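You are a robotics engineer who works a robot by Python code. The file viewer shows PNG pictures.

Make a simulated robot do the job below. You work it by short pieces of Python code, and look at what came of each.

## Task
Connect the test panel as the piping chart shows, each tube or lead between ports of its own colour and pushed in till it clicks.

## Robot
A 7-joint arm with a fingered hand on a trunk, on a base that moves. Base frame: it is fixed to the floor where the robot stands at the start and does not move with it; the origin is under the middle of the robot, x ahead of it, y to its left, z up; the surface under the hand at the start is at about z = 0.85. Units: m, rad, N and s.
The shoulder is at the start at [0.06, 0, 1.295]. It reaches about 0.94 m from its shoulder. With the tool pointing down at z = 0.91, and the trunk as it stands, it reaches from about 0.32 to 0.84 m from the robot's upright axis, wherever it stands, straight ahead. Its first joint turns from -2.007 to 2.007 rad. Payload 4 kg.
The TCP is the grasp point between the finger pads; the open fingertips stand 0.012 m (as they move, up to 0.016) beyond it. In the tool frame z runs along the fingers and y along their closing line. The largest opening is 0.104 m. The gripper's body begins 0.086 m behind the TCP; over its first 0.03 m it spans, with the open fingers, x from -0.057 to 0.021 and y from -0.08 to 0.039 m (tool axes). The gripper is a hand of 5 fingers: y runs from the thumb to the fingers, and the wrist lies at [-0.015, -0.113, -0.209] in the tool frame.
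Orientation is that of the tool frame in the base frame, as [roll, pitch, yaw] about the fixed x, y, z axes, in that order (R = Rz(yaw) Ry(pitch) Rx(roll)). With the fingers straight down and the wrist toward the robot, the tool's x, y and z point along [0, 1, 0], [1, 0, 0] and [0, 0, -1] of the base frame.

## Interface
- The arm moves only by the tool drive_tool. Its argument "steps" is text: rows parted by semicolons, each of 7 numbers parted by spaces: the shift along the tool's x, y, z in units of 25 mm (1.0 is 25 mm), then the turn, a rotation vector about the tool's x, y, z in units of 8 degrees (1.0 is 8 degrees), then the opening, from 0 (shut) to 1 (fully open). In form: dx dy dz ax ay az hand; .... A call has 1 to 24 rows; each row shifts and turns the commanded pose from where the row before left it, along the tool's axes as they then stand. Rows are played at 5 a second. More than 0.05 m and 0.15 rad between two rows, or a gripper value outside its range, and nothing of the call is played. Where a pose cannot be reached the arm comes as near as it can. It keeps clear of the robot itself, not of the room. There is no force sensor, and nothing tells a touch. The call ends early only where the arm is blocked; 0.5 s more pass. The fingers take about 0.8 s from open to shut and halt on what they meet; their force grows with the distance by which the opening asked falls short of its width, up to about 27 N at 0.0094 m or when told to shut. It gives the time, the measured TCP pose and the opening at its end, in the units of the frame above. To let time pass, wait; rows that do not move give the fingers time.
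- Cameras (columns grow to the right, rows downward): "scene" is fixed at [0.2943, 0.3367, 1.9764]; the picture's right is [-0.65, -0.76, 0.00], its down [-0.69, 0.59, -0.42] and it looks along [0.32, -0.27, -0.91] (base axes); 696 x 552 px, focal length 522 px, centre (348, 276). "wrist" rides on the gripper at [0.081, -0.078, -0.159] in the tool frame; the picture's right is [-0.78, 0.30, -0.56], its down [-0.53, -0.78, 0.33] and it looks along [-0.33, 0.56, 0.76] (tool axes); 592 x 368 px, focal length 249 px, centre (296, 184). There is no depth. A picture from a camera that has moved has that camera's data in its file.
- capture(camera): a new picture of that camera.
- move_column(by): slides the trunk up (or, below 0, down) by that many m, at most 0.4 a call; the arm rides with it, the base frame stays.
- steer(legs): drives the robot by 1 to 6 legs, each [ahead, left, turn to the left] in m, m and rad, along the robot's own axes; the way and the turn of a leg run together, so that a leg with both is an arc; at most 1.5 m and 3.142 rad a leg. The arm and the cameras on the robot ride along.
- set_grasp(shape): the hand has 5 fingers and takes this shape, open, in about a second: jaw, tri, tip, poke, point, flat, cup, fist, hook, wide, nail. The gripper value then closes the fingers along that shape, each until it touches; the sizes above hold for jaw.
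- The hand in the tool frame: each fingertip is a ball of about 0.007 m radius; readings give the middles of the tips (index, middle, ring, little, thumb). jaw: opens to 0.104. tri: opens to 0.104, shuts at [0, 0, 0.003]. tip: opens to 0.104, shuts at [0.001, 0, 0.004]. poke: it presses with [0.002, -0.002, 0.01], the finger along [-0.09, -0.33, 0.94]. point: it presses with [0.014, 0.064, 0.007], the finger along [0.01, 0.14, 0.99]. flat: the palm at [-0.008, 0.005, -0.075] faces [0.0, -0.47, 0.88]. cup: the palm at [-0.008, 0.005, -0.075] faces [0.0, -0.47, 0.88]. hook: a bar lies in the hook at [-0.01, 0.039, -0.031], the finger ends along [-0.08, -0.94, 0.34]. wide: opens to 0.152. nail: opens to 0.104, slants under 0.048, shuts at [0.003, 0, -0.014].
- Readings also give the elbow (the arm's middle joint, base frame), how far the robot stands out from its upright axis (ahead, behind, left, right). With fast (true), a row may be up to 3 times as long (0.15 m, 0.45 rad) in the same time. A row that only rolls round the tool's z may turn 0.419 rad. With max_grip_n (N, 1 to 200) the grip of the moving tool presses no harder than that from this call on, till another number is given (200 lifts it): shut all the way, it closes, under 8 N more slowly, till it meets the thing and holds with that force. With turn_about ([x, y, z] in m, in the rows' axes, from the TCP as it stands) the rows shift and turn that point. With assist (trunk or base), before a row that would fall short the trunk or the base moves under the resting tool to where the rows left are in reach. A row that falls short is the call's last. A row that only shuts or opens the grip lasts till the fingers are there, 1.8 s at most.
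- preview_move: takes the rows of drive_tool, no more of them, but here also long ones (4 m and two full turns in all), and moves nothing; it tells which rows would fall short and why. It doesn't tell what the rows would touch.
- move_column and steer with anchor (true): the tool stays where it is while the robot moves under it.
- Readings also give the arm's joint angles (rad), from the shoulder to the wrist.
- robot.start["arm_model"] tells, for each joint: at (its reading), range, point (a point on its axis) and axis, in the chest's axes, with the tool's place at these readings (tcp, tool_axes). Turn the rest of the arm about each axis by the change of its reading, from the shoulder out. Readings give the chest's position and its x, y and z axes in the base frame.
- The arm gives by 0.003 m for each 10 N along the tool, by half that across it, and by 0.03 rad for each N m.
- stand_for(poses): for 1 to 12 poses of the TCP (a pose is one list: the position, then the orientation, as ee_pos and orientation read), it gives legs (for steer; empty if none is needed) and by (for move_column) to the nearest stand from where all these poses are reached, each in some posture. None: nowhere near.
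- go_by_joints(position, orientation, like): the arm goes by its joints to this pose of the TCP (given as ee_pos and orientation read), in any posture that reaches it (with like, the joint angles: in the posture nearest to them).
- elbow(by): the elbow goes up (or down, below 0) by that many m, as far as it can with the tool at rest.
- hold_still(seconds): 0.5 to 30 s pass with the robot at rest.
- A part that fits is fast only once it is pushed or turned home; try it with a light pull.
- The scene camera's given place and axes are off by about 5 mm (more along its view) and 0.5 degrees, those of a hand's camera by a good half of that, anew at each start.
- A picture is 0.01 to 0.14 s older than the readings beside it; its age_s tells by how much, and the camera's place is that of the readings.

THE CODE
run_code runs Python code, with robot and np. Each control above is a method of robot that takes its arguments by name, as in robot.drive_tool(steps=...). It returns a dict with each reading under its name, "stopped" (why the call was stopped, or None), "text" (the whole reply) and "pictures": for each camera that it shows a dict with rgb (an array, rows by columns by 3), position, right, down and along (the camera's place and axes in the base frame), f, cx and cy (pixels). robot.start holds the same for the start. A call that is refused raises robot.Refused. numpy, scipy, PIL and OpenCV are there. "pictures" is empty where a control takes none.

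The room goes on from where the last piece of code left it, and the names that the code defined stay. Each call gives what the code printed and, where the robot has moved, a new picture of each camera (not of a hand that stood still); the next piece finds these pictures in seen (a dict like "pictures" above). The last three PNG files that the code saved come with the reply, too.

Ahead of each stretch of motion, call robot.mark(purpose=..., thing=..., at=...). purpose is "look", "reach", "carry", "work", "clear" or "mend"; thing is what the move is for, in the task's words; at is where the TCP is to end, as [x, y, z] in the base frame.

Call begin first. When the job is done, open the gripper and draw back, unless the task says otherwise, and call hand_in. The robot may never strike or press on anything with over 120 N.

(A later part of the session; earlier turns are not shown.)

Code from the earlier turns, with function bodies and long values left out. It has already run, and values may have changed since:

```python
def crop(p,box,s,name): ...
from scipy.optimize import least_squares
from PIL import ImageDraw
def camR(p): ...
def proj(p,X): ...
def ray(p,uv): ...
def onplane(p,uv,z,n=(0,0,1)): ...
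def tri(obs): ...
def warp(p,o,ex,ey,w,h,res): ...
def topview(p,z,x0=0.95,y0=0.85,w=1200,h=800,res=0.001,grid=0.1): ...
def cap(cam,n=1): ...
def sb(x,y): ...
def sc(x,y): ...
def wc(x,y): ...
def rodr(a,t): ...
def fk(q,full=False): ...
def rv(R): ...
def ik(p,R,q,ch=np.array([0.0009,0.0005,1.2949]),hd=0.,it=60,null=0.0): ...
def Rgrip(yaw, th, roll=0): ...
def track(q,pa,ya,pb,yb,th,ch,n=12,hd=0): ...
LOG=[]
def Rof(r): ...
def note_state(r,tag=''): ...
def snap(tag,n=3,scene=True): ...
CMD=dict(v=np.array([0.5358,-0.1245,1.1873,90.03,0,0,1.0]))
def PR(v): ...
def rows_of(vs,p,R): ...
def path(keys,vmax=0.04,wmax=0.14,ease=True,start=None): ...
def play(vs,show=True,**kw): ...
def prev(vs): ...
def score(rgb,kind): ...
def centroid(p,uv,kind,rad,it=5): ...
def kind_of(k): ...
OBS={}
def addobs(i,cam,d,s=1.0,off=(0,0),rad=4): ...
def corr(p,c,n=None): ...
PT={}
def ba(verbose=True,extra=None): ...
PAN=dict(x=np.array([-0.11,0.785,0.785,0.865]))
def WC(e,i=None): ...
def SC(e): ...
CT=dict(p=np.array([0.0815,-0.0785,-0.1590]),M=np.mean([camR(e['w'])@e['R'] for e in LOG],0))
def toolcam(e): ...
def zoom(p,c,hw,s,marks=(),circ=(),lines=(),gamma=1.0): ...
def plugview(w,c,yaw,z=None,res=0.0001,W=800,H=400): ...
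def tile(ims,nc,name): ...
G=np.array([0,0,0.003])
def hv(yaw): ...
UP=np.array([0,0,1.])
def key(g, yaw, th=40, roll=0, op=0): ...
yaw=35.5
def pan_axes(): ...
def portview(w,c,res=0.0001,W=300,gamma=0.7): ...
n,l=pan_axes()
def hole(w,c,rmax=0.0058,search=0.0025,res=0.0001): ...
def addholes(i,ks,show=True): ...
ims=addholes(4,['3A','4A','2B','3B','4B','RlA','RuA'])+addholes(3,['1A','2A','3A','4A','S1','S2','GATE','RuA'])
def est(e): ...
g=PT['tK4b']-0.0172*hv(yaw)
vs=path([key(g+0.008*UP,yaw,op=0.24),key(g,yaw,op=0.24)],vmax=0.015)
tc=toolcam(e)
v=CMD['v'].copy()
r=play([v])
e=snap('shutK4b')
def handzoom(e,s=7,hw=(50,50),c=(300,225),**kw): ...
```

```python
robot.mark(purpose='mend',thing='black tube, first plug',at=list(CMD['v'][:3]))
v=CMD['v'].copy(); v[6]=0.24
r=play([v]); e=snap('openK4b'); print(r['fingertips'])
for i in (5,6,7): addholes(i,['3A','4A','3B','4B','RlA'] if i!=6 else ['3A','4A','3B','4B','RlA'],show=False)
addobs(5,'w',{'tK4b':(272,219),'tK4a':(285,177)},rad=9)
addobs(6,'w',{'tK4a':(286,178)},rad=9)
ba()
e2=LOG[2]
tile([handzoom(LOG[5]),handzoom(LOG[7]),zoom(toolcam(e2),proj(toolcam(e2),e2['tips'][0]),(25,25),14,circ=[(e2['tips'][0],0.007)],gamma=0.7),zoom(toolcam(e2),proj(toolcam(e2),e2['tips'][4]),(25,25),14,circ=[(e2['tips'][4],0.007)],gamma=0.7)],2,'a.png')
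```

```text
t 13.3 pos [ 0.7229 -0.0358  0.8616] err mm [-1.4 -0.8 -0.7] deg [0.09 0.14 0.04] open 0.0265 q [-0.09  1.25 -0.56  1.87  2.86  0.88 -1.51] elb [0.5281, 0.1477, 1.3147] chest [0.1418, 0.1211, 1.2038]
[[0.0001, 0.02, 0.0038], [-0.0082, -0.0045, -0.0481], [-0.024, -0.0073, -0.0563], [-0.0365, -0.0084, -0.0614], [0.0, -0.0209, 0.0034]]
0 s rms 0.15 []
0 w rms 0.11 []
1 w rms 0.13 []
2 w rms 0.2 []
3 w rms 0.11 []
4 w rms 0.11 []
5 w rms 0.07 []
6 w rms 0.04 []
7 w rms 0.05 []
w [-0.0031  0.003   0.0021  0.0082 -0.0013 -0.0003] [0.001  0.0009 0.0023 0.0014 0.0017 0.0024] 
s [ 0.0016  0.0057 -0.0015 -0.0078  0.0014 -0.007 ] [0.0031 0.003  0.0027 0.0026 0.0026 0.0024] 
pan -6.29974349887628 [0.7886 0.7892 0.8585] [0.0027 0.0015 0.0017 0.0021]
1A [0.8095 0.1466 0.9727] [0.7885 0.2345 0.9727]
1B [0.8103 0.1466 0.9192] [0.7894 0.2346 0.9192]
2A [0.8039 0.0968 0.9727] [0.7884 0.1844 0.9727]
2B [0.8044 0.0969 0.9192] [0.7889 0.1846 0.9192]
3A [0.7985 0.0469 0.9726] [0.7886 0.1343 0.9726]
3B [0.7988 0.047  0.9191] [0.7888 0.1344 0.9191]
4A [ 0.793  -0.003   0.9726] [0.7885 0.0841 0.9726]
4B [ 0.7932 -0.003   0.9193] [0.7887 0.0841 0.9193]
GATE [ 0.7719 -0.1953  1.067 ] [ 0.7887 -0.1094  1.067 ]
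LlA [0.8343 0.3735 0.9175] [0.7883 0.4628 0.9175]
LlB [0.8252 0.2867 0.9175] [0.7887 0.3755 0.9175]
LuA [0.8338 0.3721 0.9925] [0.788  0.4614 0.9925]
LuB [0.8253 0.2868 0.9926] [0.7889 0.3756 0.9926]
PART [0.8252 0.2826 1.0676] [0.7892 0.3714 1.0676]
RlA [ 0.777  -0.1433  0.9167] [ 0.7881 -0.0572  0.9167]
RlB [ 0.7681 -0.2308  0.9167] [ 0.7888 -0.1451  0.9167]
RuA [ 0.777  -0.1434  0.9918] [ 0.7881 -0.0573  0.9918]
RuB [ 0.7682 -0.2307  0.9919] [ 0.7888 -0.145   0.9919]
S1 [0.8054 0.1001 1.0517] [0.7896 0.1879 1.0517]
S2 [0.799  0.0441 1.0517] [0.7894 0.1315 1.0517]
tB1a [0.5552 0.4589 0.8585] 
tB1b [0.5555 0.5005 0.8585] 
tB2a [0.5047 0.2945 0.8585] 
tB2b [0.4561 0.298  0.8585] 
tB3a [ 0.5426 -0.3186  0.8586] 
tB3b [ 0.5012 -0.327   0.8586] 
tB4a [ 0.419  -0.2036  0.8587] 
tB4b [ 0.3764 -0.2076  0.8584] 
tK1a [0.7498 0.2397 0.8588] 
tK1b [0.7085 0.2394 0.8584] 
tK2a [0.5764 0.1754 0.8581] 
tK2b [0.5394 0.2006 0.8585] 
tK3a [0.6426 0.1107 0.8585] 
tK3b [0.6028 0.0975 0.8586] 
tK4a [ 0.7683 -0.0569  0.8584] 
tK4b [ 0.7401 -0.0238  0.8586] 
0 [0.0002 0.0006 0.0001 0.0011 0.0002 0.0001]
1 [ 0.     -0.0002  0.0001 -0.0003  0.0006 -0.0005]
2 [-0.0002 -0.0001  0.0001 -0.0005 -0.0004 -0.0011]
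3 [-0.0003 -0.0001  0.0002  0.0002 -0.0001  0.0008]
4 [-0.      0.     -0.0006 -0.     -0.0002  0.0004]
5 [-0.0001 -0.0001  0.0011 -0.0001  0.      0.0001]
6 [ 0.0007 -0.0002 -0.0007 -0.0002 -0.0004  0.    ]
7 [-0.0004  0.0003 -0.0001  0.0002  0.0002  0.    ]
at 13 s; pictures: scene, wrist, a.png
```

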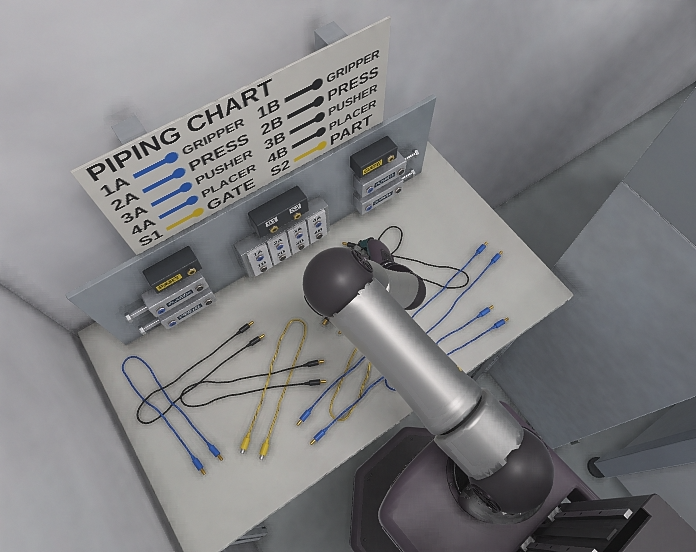

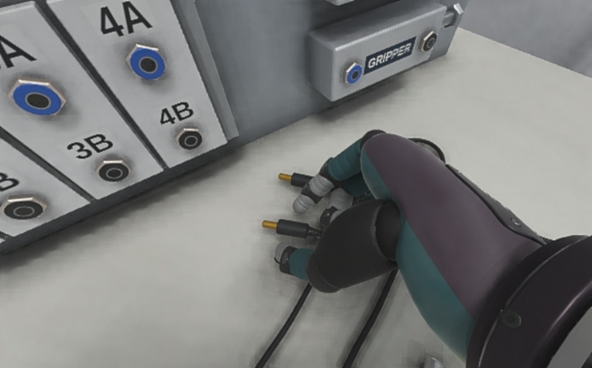

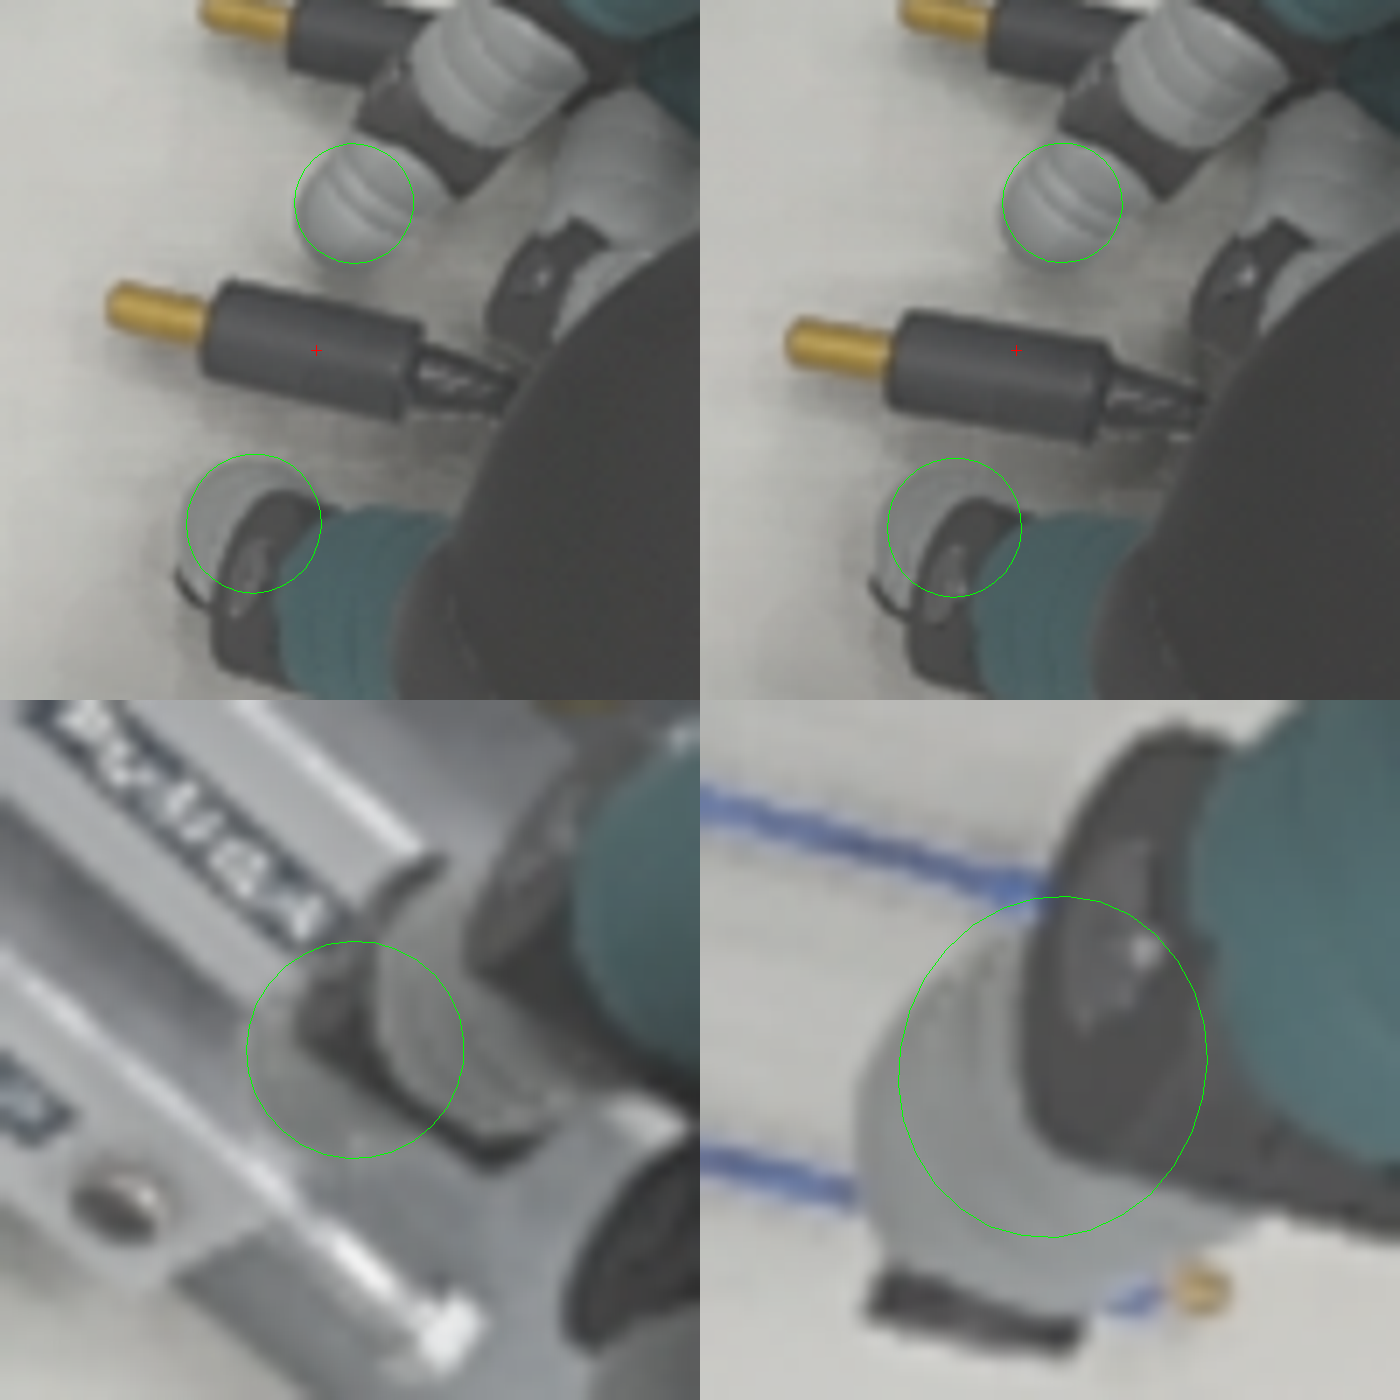

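```python
e=LOG[7]; w=WC(e,7); yaw=39.5
c=centroid(w,(269,224),'yel',9); X=onplane(w,c,0.8585); print(X)
plugview(w,X,yaw).save('b.png')
X2=X+0.003*w['along']; g=X2-0.0178*hv(yaw); g[2]=0.856; print(g,key(g,yaw),CMD['v'])
robot.mark(purpose='mend',thing='black tube, first plug',at=list(key(g,yaw)[:3]))
g=g+np.array([0.001,0.0008,0])
r=play(path([key(g,yaw,op=0.24)],vmax=0.004,wmax=0.04)); e=snap('down2'); print(r['fingertips']); print(est(e)[0]-CMD['v'][:3])
tile([handzoom(LOG[7]),handzoom(e)],2,'a.png')
```

```text
[ 0.7375 -0.0197  0.8585]
[ 0.7253 -0.032   0.856 ] [np.float64(0.7237892995688928), np.float64(-0.03319081639613627), np.float64(0.8582981333293569), 39.5, 40, 0, 0] [ 0.7243 -0.035   0.8623 35.5    40.      0.      0.24  ]
t 14.3 pos [ 0.723  -0.0343  0.8613] err mm [-1.8 -1.9  3. ] deg [ 0.08 -0.14 -0.39] open 0.0266 q [-0.06  1.26 -0.56  1.86  2.79  0.92 -1.51] elb [0.5308, 0.1403, 1.3136] chest [0.1402, 0.1203, 1.2046]
[[0.0007, 0.0188, 0.0042], [-0.0082, -0.0045, -0.0481], [-0.024, -0.0073, -0.0563], [-0.0365, -0.0084, -0.0614], [0.0012, -0.0197, 0.0037]]
[-0.0028 -0.0014  0.0031]
at 14 s; pictures: scene, wrist, b.png, a.png
```

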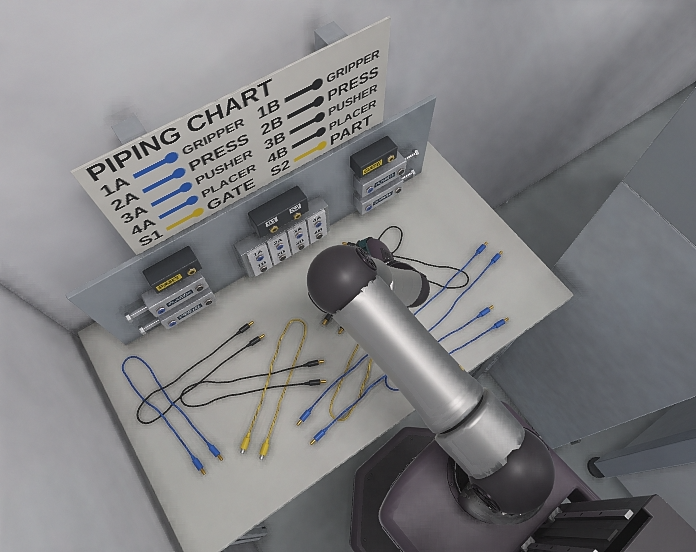

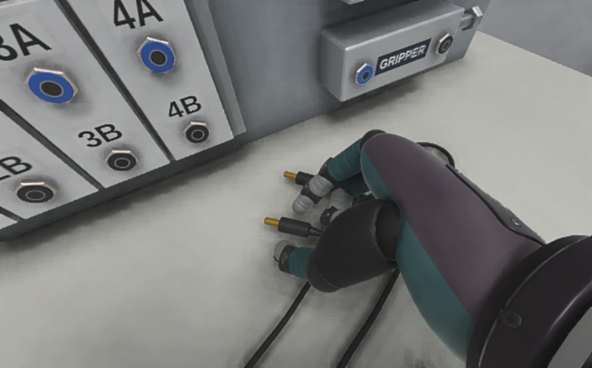

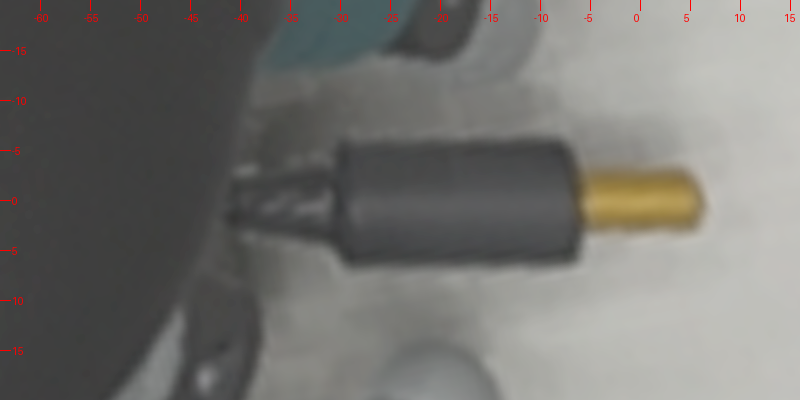

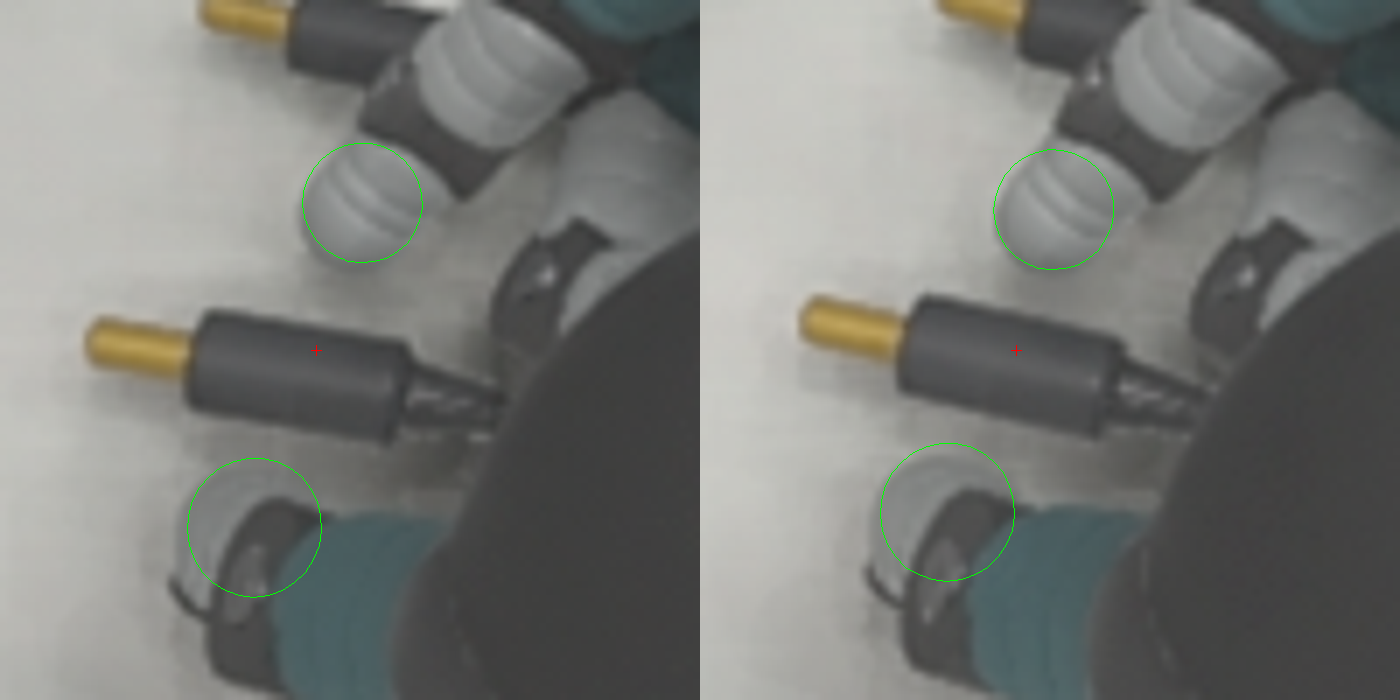

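```python
addholes(8,['3A','4A','2B','3B','4B','RlA'],show=False); ba(False)
def toolpose(i):
    w=WC(LOG[i],i); tc=toolcam(LOG[i]); R=camR(w).T@camR(tc); return w['position']-R@tc['position'],R
for i in range(4,9): print(LOG[i]['tag'],toolpose(i)[0],LOG[i]['p'])
v=CMD['v'].copy(); v[2]=0.8612; v[0]-=0.0005; v[1]-=0.0005; v2=v.copy(); v2[6]=0
r=play([v,v2],max_grip_n=5); e=snap('shut5'); print(r['fingertips'])
tile([handzoom(LOG[8]),handzoom(e)],2,'a.png')
```

```text
hoverK4b [ 0.7196 -0.0361  0.9038] [ 0.7206 -0.0365  0.9028]
downK4b [ 0.7221 -0.0357  0.8626] [ 0.7235 -0.0361  0.8626]
shutK4b [ 0.7228 -0.0357  0.8643] [ 0.7237 -0.0359  0.8641]
openK4b [ 0.7221 -0.0356  0.8625] [ 0.7229 -0.0358  0.8616]
down2 [ 0.7224 -0.0342  0.8616] [ 0.723  -0.0343  0.8613]
t 15.2 pos [ 0.724  -0.0323  0.8621] err mm [-0.3  0.6  0.9] deg [-0.02  0.07 -0.06] open 0.007 q [-0.06  1.25 -0.56  1.86  2.78  0.92 -1.51] elb [0.5296, 0.1422, 1.3104] chest [0.1416, 0.12, 1.2046]
[[0.0005, 0.0109, 0.0053], [-0.0082, -0.0045, -0.0481], [-0.024, -0.0073, -0.0563], [-0.0365, -0.0084, -0.0614], [0.0013, -0.0146, 0.0033]]
at 15 s; pictures: scene, wrist, a.png
```

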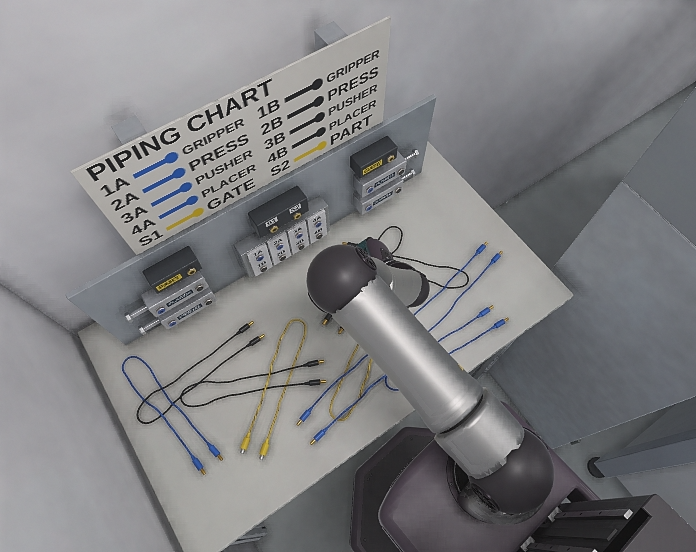

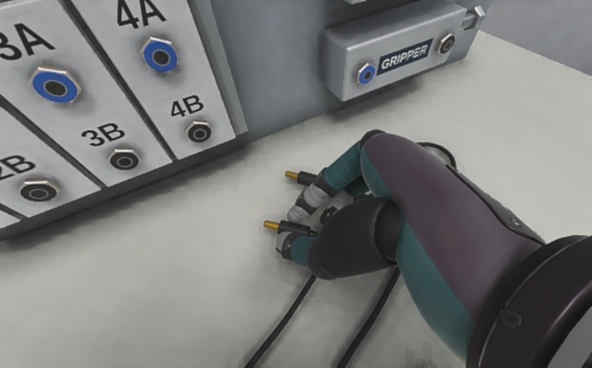

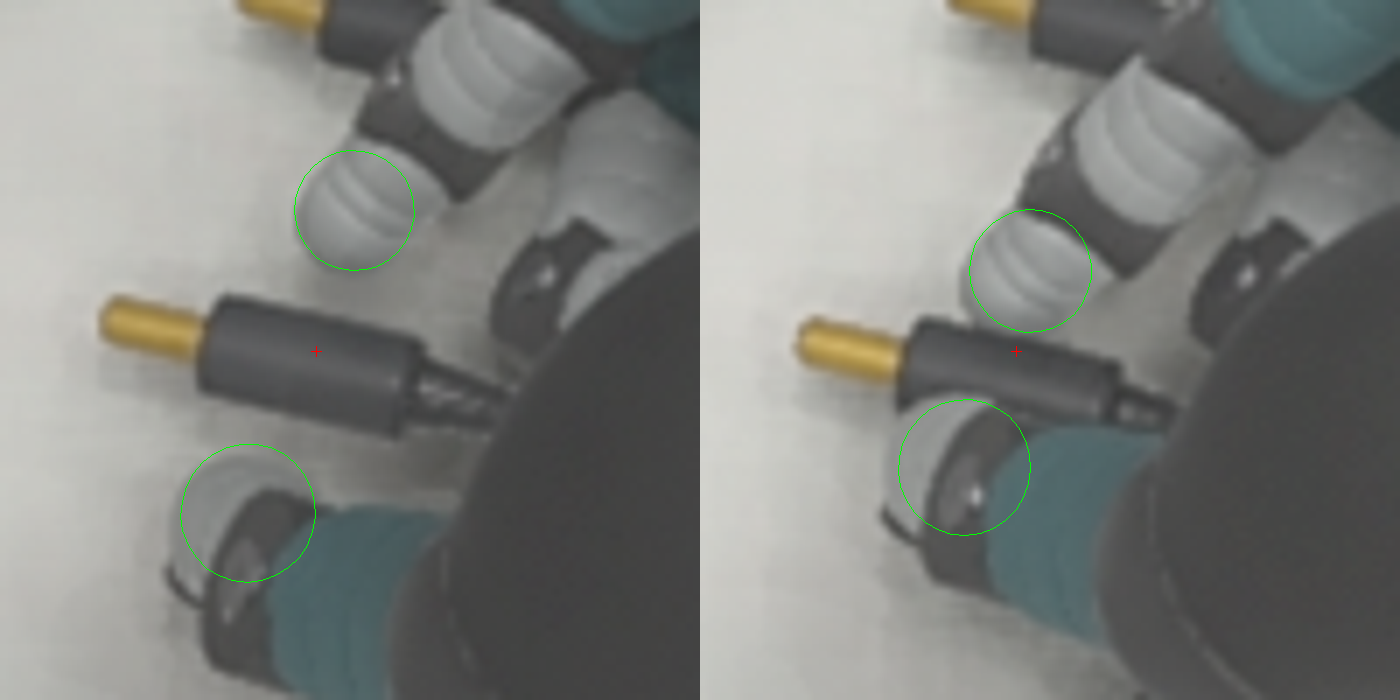

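```python
v=CMD['v'].copy(); v[2]+=0.024
robot.mark(purpose='carry',thing='black tube, first plug to 3B',at=list(PT['3B']-0.012*n))
r=play(path([v],vmax=0.008,ease=False)); e=snap('lift'); print(r['fingertips'])
tile([handzoom(LOG[9]),handzoom(e)],2,'a.png')
```

```text
t 16.5 pos [ 0.7238 -0.0332  0.8847] err mm [-0.5 -0.3 -0.5] deg [-0.02 -0.01 -0.16] open 0.0056 q [-0.08  1.19 -0.58  1.9   2.74  0.9  -1.49] elb [0.5224, 0.1427, 1.3358] chest [0.1418, 0.1199, 1.2046]
[[0.0012, 0.0093, 0.0041], [-0.0077, -0.0042, -0.0524], [-0.0252, -0.0059, -0.0609], [-0.0372, -0.0071, -0.0659], [0.0008, -0.0133, 0.003]]
at 16 s; pictures: scene, wrist, a.png
```

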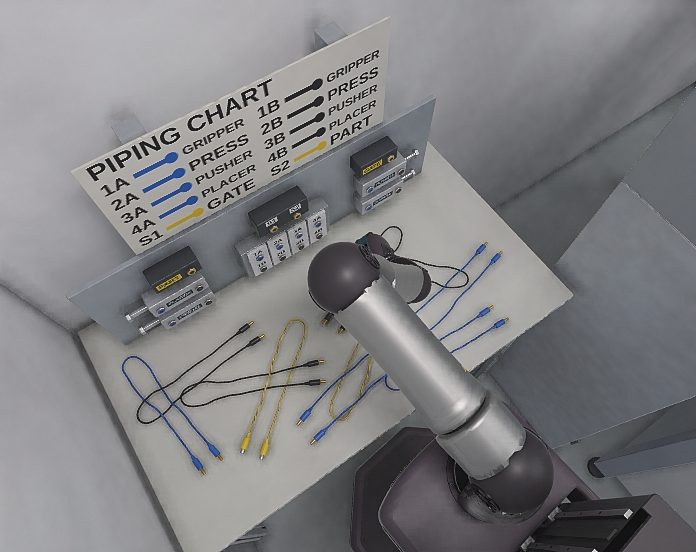

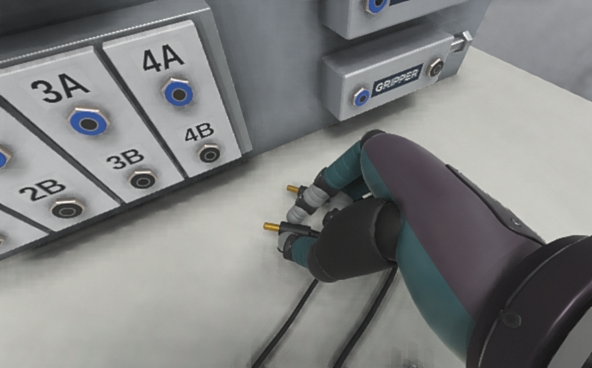

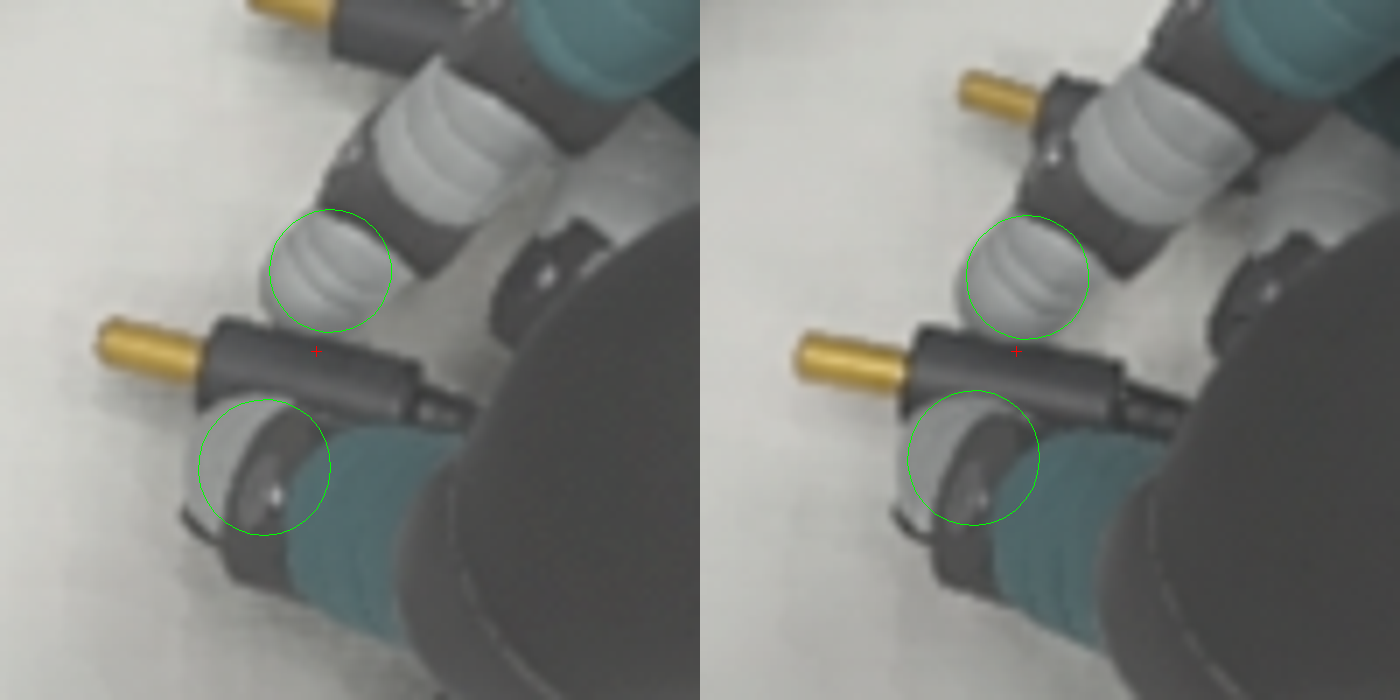

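```python
from scipy.ndimage import map_coordinates, gaussian_filter
DIM={'k':dict(rt=0.003,lt=0.0128,rb=0.006,lb=0.0235,ch=0.0017),'b':dict(rt=0.003,lt=0.0128,rb=0.006,lb=0.0235,ch=0.0017)}
def edges(cam,F,a,D):
    # outline points of the plug (F: middle of the body's front, a: axis) with outward normals (3D) and a label
    v=F-cam['position']; v/=np.linalg.norm(v); s=np.cross(a,v); s/=np.linalg.norm(s); u=np.cross(a,s)   # u: toward the camera
    if u@v>0: u=-u
    behind=a@v>0; E=[]
    for sg in (1,-1):
        for t in np.linspace(0.0025,D['lt']-D['ch']-0.001,8): E.append((F+a*t+sg*s*D['rt'],sg*s,'tip'))
        for t in np.linspace(-D['lb']+0.0018,-0.0018,16): E.append((F+a*t+sg*s*D['rb'],sg*s,'body'))
    for ph in np.radians([-25,-12,0,12,25]):
        q=np.sin(ph)*s*D['rt']; E.append((F+a*(D['lt']-0.0008*(ph/0.44)**2*0.3)+q,a,'end'))
    for ph in np.radians([-60,-52,-44,44,52,60]):
        E.append((F+D['rb']*(np.sin(ph)*s+np.cos(ph)*u*(1 if behind else -1)),a,'front'))
    for ph in np.radians([-18,-9,0,9,18]):
        if behind: E.append((F+D['rb']*(np.sin(ph)*s+np.cos(ph)*u),a,'rim'))
    for ph in np.radians([-60,-54,-48,48,54,60]):
        E.append((F-a*D['lb']+D['rb']*(np.sin(ph)*s+np.cos(ph)*u*(-1 if behind else 1)),-a,'rear'))
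    return np.array([x[0] for x in E]),np.array([x[1] for x in E]),[x[2] for x in E]
def chan(rgb):
    a=rgb.astype(np.float32); R,Gc,B=a[...,0],a[...,1],a[...,2]
    return dict(yel=(R+Gc)/2-B,dark=-(R+Gc+B)/3,blue=B-(R+Gc)/2,nb=-B,nr=-R)
def findedges(cam,P,N,L,col,rng):
    C=chan(cam['rgb']); uv=proj(cam,P); nn=proj(cam,P+N*1e-4)-uv; nn/=np.linalg.norm(nn,axis=1)[:,None]
    ts=np.arange(-rng-1.5,rng+1.51,0.1); out=np.full(len(P),np.nan); st=np.zeros(len(P))
    for i in range(len(P)):
        ch={'k':{'tip':'nb','end':'nb','rim':'dark'},'b':{'tip':'yel','end':'yel','rim':'nr'},'y':{'tip':'dark','end':'dark'}}[col].get(L[i],{'k':'dark','b':'nr','y':'nb'}[col])
        if col!='y' and L[i] in('tip','end') and TIPCH[0]: ch=TIPCH[0]
        pts=uv[i]+ts[:,None]*nn[i]; f=map_coordinates(C[ch],[pts[:,1]-.5,pts[:,0]-.5],order=3,mode='nearest',prefilter=False)
        d=-np.gradient(f,0.1); m=np.abs(ts)<=rng; j=np.where(m)[0][np.argmax(d[m])]
        if d[j]>12 and d[j]>=d[j-1] and d[j]>=d[j+1]:
            out[i]=ts[j]+0.1*0.5*(d[j-1]-d[j+1])/(d[j-1]-2*d[j]+d[j+1]-1e-9); st[i]=d[j]
    return uv+out[:,None]*nn,nn,st
TIPCH=[None]
def unpack(x,R):   # x: F in the frame of R (axis, left, up), heading and pitch
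    return R@x[:3],R@np.array([np.cos(x[4])*np.cos(x[3]),np.cos(x[4])*np.sin(x[3]),np.sin(x[4])])
def fitplug(cam,x,R,col,prior,hide=None,its=(4,2.5,1.5,1.2),D=None):
    D=D or DIM[col]; x=np.array(x,float)
    for rng in its:
        P,N,L=edges(cam,*unpack(x,R),D); m,nn,st=findedges(cam,P,N,L,col,rng); ok=~np.isnan(m[:,0])
        if hide is not None: ok&=~hide(proj(cam,P))
        def f(x):
            P2,_,L2=edges(cam,*unpack(x,R),D)
            if len(P2)!=len(P): return np.r_[np.ones(ok.sum())*9,prior(x)]
            return np.r_[((proj(cam,P2)-m)*nn).sum(1)[ok]/0.3,prior(x)]
        s=least_squares(f,x,loss='cauchy' if rng<3 else 'soft_l1',f_scale=1.5,x_scale=[1e-3]*3+[0.03]*2); x=s.x
    res=s.fun[:ok.sum()]*0.3; LL=np.array(L)[ok]
    info=dict(m=m[ok],res={k:(int((LL==k).sum()),round(float(np.median(res[LL==k])),2)) for k in set(LL)},sd=np.sqrt(np.diag(np.linalg.inv(s.jac.T@s.jac))),J=s.jac)
    return x,info
def drawfit(cam,x,R,col,info,s=10,hw=(36,24),extra=()):
    F,a=unpack(x,R); P,N,L=edges(cam,F,a,DIM[col]); im=zoom(cam,proj(cam,F-0.004*a),hw,s,gamma=0.7,marks=extra); x0,y0,_=im.info['o']; d=ImageDraw.Draw(im)
    for u,v in (proj(cam,P)-[x0,y0])*s: d.ellipse([u-1.5,v-1.5,u+1.5,v+1.5],fill='red')
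    for u,v in (info['m']-[x0,y0])*s: d.ellipse([u-1,v-1,u+1,v+1],fill='lime')
    return im
def thumbmask(e):
    tc=toolcam(e); t=e['tips'][4]; c=proj(tc,t)+[-0.7,0.3]
    def hide(uv):
        d=uv-c; return (np.hypot(d[:,0],d[:,1])<11.8)|((d[:,0]>0)&(d[:,1]>-7.5+0.0*d[:,0]))
    return hide
RH=Rgrip(0,40).T   # columns: plug axis, left, up in the tool frame
ims=[]
for i in (8,9,10):
    e=LOG[i]; tc=toolcam(e); p,R=toolpose(i); zt=PAN['x'][3]
    if i<10: pr=lambda x:[((p+R@RH@x[:3])[2]-zt)/0.0001,(R@unpack(x,RH)[1])[2]/0.002]
    else: pr=lambda x:[(x[2]-0.0105*np.sin(x[4])-xs[2])/0.0007,x[4]/0.3]
    x,info=fitplug(tc,[0.0125,0.002,-0.0035,0,0],RH,'k',pr,thumbmask(e)); print(e['tag'],(x[:3]*1e3).round(1),np.degrees(x[3:]).round(1),info['res'],info['sd'])
    ims.append(drawfit(tc,x,RH,'k',info)); print('tips',(e['tips'][[0,4]]@RH*1e3).round(1).tolist())
    if i==9:
        xs=x
        x,info=fitplug(tc,x,RH,'k',lambda x:[(x[2]-0.0105*np.sin(x[4])-xs[2])/0.0007,x[4]/0.3],thumbmask(e)); print(' free',(x[:3]*1e3).round(1),np.degrees(x[3:]).round(1),info['res'],info['sd'])
tile(ims,2,'a.png')
```

```text
down2 [13.8  1.6 -3.1] [1.2 0.1] {np.str_('end'): (5, -0.94), np.str_('body'): (32, 0.23), np.str_('front'): (6, 0.37), np.str_('tip'): (16, 0.26), np.str_('rim'): (5, 0.06), np.str_('rear'): (3, 0.34)} [0.0001 0.0001 0.0001 0.0058 0.0022]
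tips [[3.2, -18.8, -2.8], [3.3, 19.7, -2.1]]
shut5 [12.9  4.4 -3.1] [0.4 0.2] {np.str_('end'): (2, -1.17), np.str_('body'): (16, 0.04), np.str_('front'): (6, 0.23), np.str_('tip'): (16, 0.27), np.str_('rim'): (5, -0.08), np.str_('rear'): (3, 1.0)} [0.0001 0.0001 0.0001 0.0058 0.002 ]
tips [[3.8, -10.9, -3.7], [3.1, 14.6, -1.7]]
 free [13.3  4.6 -2.7] [3.2 6.4] {np.str_('end'): (5, -0.06), np.str_('body'): (16, 0.03), np.str_('front'): (6, 0.43), np.str_('tip'): (16, 0.31), np.str_('rim'): (5, -0.24), np.str_('rear'): (3, 0.06)} [0.0002 0.0004 0.0008 0.0095 0.0183]
lift [12.6  6.  -2. ] [6.9 7.5] {np.str_('end'): (5, -0.12), np.str_('body'): (16, -0.02), np.str_('front'): (5, 0.25), np.str_('tip'): (16, 0.37), np.str_('rim'): (5, -0.15), np.str_('rear'): (3, -0.04)} [0.0002 0.0003 0.0006 0.0082 0.0149]
tips [[3.6, -9.3, -2.4], [2.5, 13.3, -1.8]]
at 16 s; pictures: a.png
```

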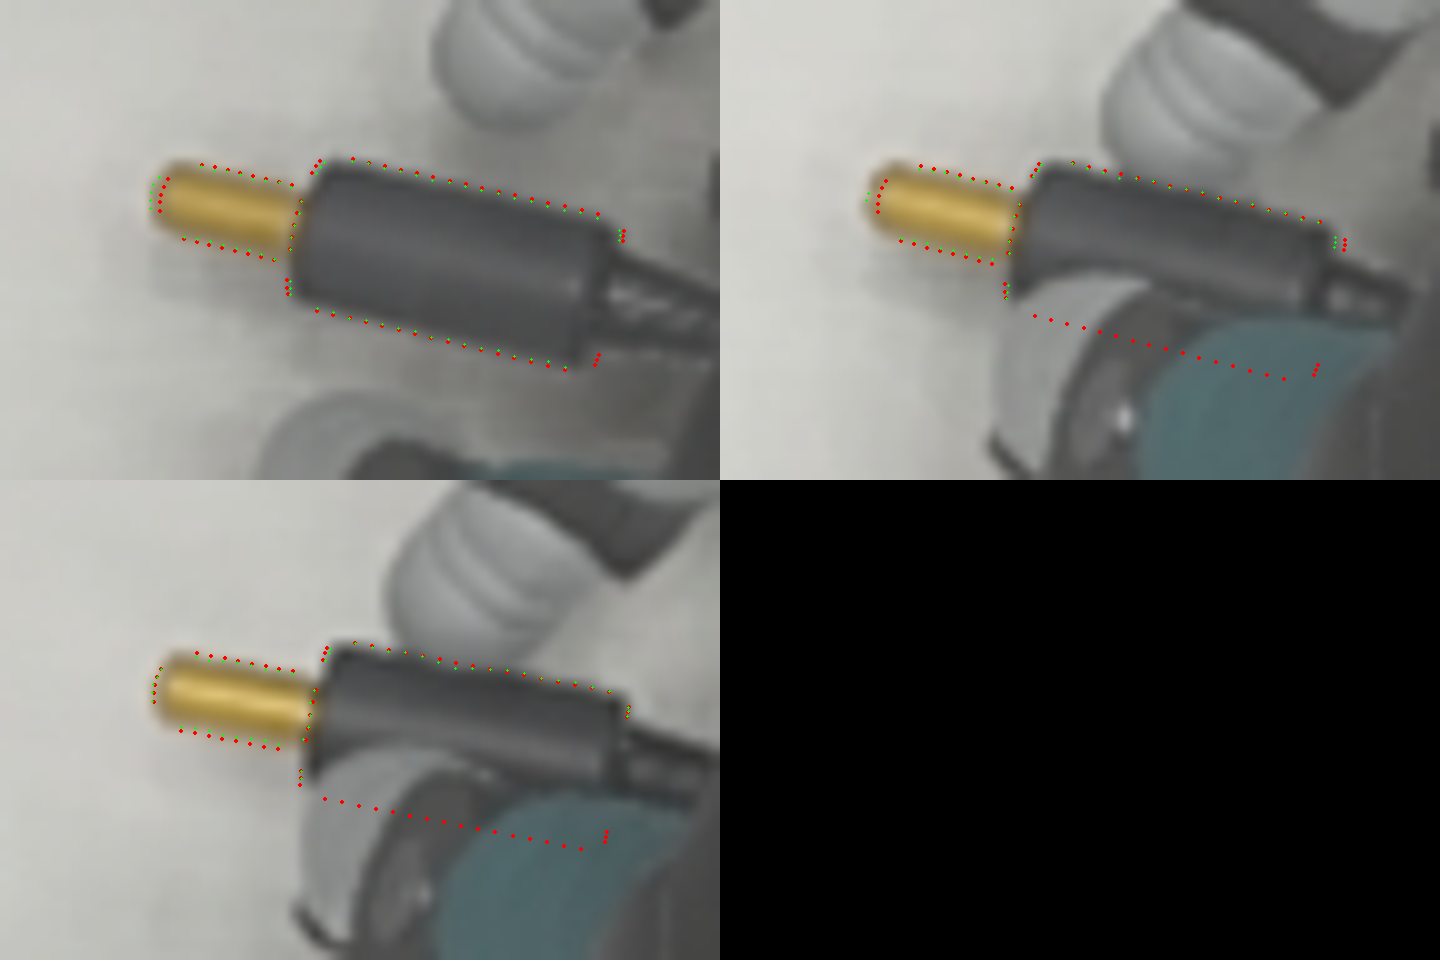

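```python
for it in range(3):
    acc={}
    for i in (5,7,8):
        e=LOG[i]; tc=toolcam(e); p,R=toolpose(i)
        pr=lambda x:[((p+R@RH@x[:3])[2]-zt)/0.0001,(R@unpack(x,RH)[1])[2]/0.0005]
        x,info=fitplug(tc,[0.0135,0.002,-0.0035,0,0],RH,'k',pr,thumbmask(e))
        for k,v in info['res'].items(): acc.setdefault(str(k),[]).append(v[1])
    m={k:np.mean(v)*0.00077 for k,v in acc.items()}; D=DIM['k']; fr=(m['front']+m['rim'])/2
    D['rt']-=m['tip']; D['rb']-=m['body']; D['lt']-=m['end']-fr; D['lb']-=m['rear']+fr
print(D,acc); DIM['b']=dict(D)
for i in (9,10):
    e=LOG[i]; tc=toolcam(e)
    x,info=fitplug(tc,xs,RH,'k',lambda x:[(x[2]-0.0105*np.sin(x[4])-xs[2])/0.0007,x[4]/0.3],thumbmask(e)); print(' free',(x[:3]*1e3).round(1),np.degrees(x[3:]).round(1),info['res'],info['sd'])
n,l=pan_axes(); PY=np.degrees(PAN['x'][0])
def tipend(x,col='k'):
    F,a=unpack(x,RH); return F+a*DIM[col]['lt']
def portkey(port,x,gap,col='k',roll=0,yaw=None,th=None):
    yw=PY-np.degrees(x[3]) if yaw is None else yaw; th=40-np.degrees(x[4]) if th is None else th
    R=Rgrip(yw,th,roll); return list(PT[port]-gap*n-R@tipend(x,col))+[yw,th,roll,0]
kk=portkey('3B',x,0.010,yaw=PY-2,th=40); k1=portkey('3B',x,0.035,yaw=PY+10,th=40); k1[1]-=0.015; k1[2]-=0.005
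vs=path([k1,kk],vmax=0.025,wmax=0.1); prev(vs); print(kk)
```

```text
{'rt': np.float64(0.0028280333333333334), 'lt': np.float64(0.013670100000000001), 'rb': np.float64(0.005820333333333334), 'lb': np.float64(0.022912233333333334), 'ch': 0.0017} {'end': [0.11, 0.04, -0.11], 'body': [-0.04, 0.05, 0.01], 'front': [0.14, 0.2, 0.11], 'tip': [0.01, -0.05, 0.03], 'rim': [-0.01, -0.2, -0.16], 'rear': [0.29, -0.08, -0.26]}
 free [13.   4.3 -3.2] [1.2 1.1] {np.str_('end'): (5, -0.0), np.str_('body'): (16, 0.0), np.str_('front'): (6, 0.22), np.str_('tip'): (16, 0.03), np.str_('rim'): (5, -0.16), np.str_('rear'): (3, 0.06)} [0.0002 0.0003 0.0006 0.0076 0.0148]
 free [12.4  5.5 -2.9] [5.  2.4] {np.str_('end'): (5, -0.03), np.str_('body'): (16, -0.01), np.str_('front'): (4, 0.13), np.str_('tip'): (16, 0.09), np.str_('rim'): (5, -0.07), np.str_('rear'): (3, 0.01)} [0.0002 0.0002 0.0005 0.0076 0.0143]
10 rows: every row is in reach
fingertips at the last pose, as now bent (base frame): [[0.763, 0.035, 0.918], [0.722, 0.054, 0.956], [0.704, 0.059, 0.952], [0.692, 0.062, 0.948], [0.765, 0.057, 0.918]]
[np.float64(0.7622198053774346), np.float64(0.04534476854300229), np.float64(0.9214834327734845), np.float64(-8.304238359118754), 40, 0, 0]
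at 16 s; pictures: scene, wrist
```

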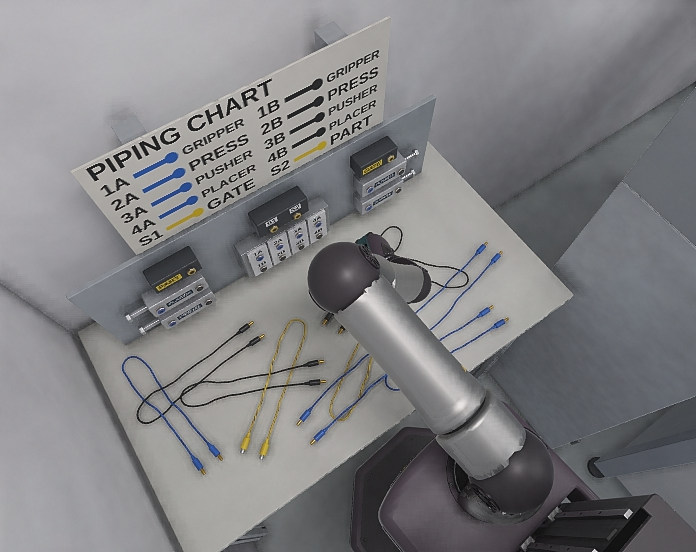

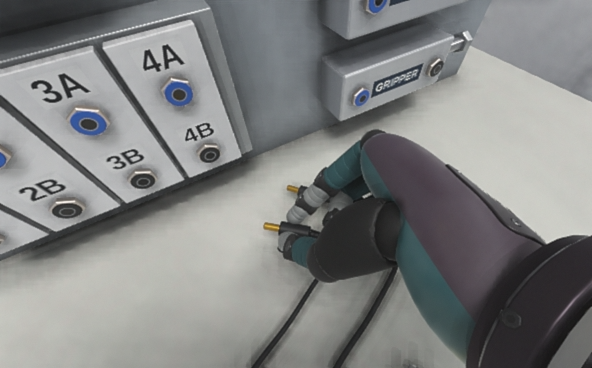

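```python
r=play(vs); e=snap('pre3B'); print(r['fingertips']); i=len(LOG)-1
def hand(i,x0,col='k',h0=None,sh=0.0007,verbose=True):
    e=LOG[i]; tc=toolcam(e); h0=xs[2] if h0 is None else h0
    x,info=fitplug(tc,x0,RH,col,lambda x:[(x[2]-0.0105*np.sin(x[4])-h0)/sh,x[4]/0.3],thumbmask(e),its=(6,4,2.5,1.5,1.2))
    if verbose: print('in hand',(x[:3]*1e3).round(1),np.degrees(x[3:]).round(1),{str(k):v for k,v in info['res'].items()},'tips',(e['tips'][[0,4]]@RH*1e3).round(1).tolist())
    return x,info
x,info=hand(i,x)
s=SC(e); tile([drawfit(toolcam(e),x,RH,'k',info,hw=(45,35),s=9),zoom(s,proj(s,PT['3B']),(30,23),13,gamma=0.7),portview(WC(e),PT['3B'],W=400)],2,'a.png')
```

```text
t 19.7 pos [0.7609 0.0466 0.9197] err mm [-1.3  1.3 -1.8] deg [ 0.09  0.11 -0.06] open 0.0001 q [-0.75  1.25 -0.82  1.72  2.49 -0.24 -0.08] elb [0.4405, 0.3499, 1.3122] chest [0.1429, 0.1208, 1.2053]
[[0.0032, 0.0038, 0.0047], [-0.0089, -0.0022, -0.0568], [-0.0255, -0.0046, -0.064], [-0.0359, -0.0058, -0.0696], [0.0021, -0.0067, 0.0029]]
Traceback (most recent call last):
  File "code23", line 8, in <module>
    x,info=hand(i,x)
           ~~~~^^^^^
  File "code23", line 5, in hand
    x,info=fitplug(tc,x0,RH,col,lambda x:[(x[2]-0.0105*np.sin(x[4])-h0)/sh,x[4]/0.3],thumbmask(e),its=(6,4,2.5,1.5,1.2))
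           ~~~~~~~^^^^^^^^^^^^^^^^^^^^^^^^^^^^^^^^^^^^^^^^^^^^^^^^^^^^^^^^^^^^^^^^^^^^^^^^^^^^^^^^^^^^^^^^^^^^^^^^^^^^^^
  File "code21", line 49, in fitplug
    info=dict(m=m[ok],res={k:(int((LL==k).sum()),round(float(np.median(res[LL==k])),2)) for k in set(LL)},sd=np.sqrt(np.diag(np.linalg.inv(s.jac.T@s.jac))),J=s.jac)
                                                                                                                             ~~~~~~~~~~~~~^^^^^^^^^^^^^^^
numpy.linalg.LinAlgError: Singular matrix
at 20 s; pictures: scene, wrist
```

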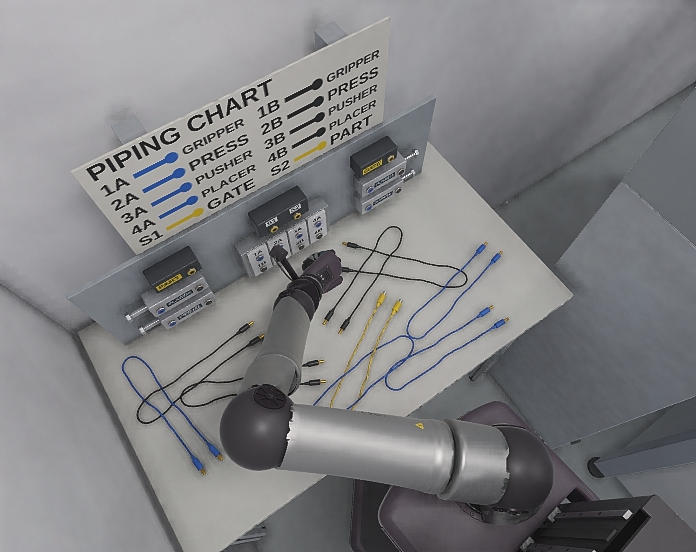

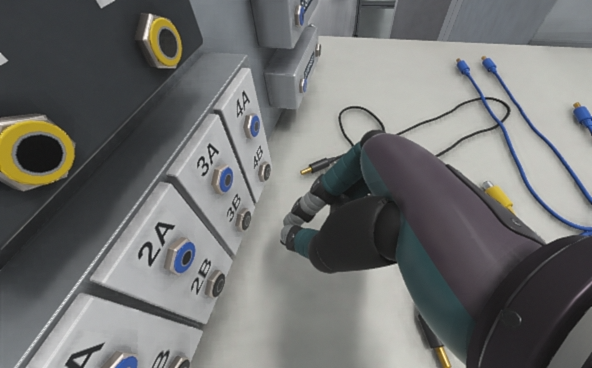

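```python
robot.mark(purpose='mend',thing='black tube, first plug',at=[0.70,-0.02,0.95])
vs=path([[0.70,-0.02,0.95,30,30,0,0.0]]); prev(vs); r=play(vs)
r=robot.set_grasp(shape='nail'); note_state(r); CMD['v'][6]=1.0; print(r['fingertips'],r['opening']); e=snap('nailopen')
crop(e['w'],(0,0,592,368),2.4,'a.png'); topview(WC(e),0.8585,x0=0.85,y0=0.15,w=800,h=700,res=0.0005,grid=0.05).save('b.png')
```

```text
7 rows: every row is in reach
fingertips at the last pose, as now bent (base frame): [[0.705, -0.022, 0.947], [0.666, -0.036, 0.994], [0.65, -0.043, 0.992], [0.639, -0.048, 0.991], [0.698, -0.013, 0.947]]
t 21.6 pos [ 0.6986 -0.0208  0.9497] err mm [-1.4 -0.8 -0.3] deg [-0.13 -0.03 -0.22] open 0.0001 q [-0.71  1.52 -1.28  2.05  2.47  0.89 -0.52] elb [0.4646, 0.3469, 1.2203] chest [0.1427, 0.1203, 1.2053]
[[0.0001, 0.0526, 0.0045], [-0.009, -0.0042, -0.048], [-0.0248, -0.0066, -0.0575], [-0.0373, -0.0068, -0.0644], [0.0001, -0.0575, 0.0026]] 0.0934
at 24 s; pictures: scene, wrist, a.png, b.png
```

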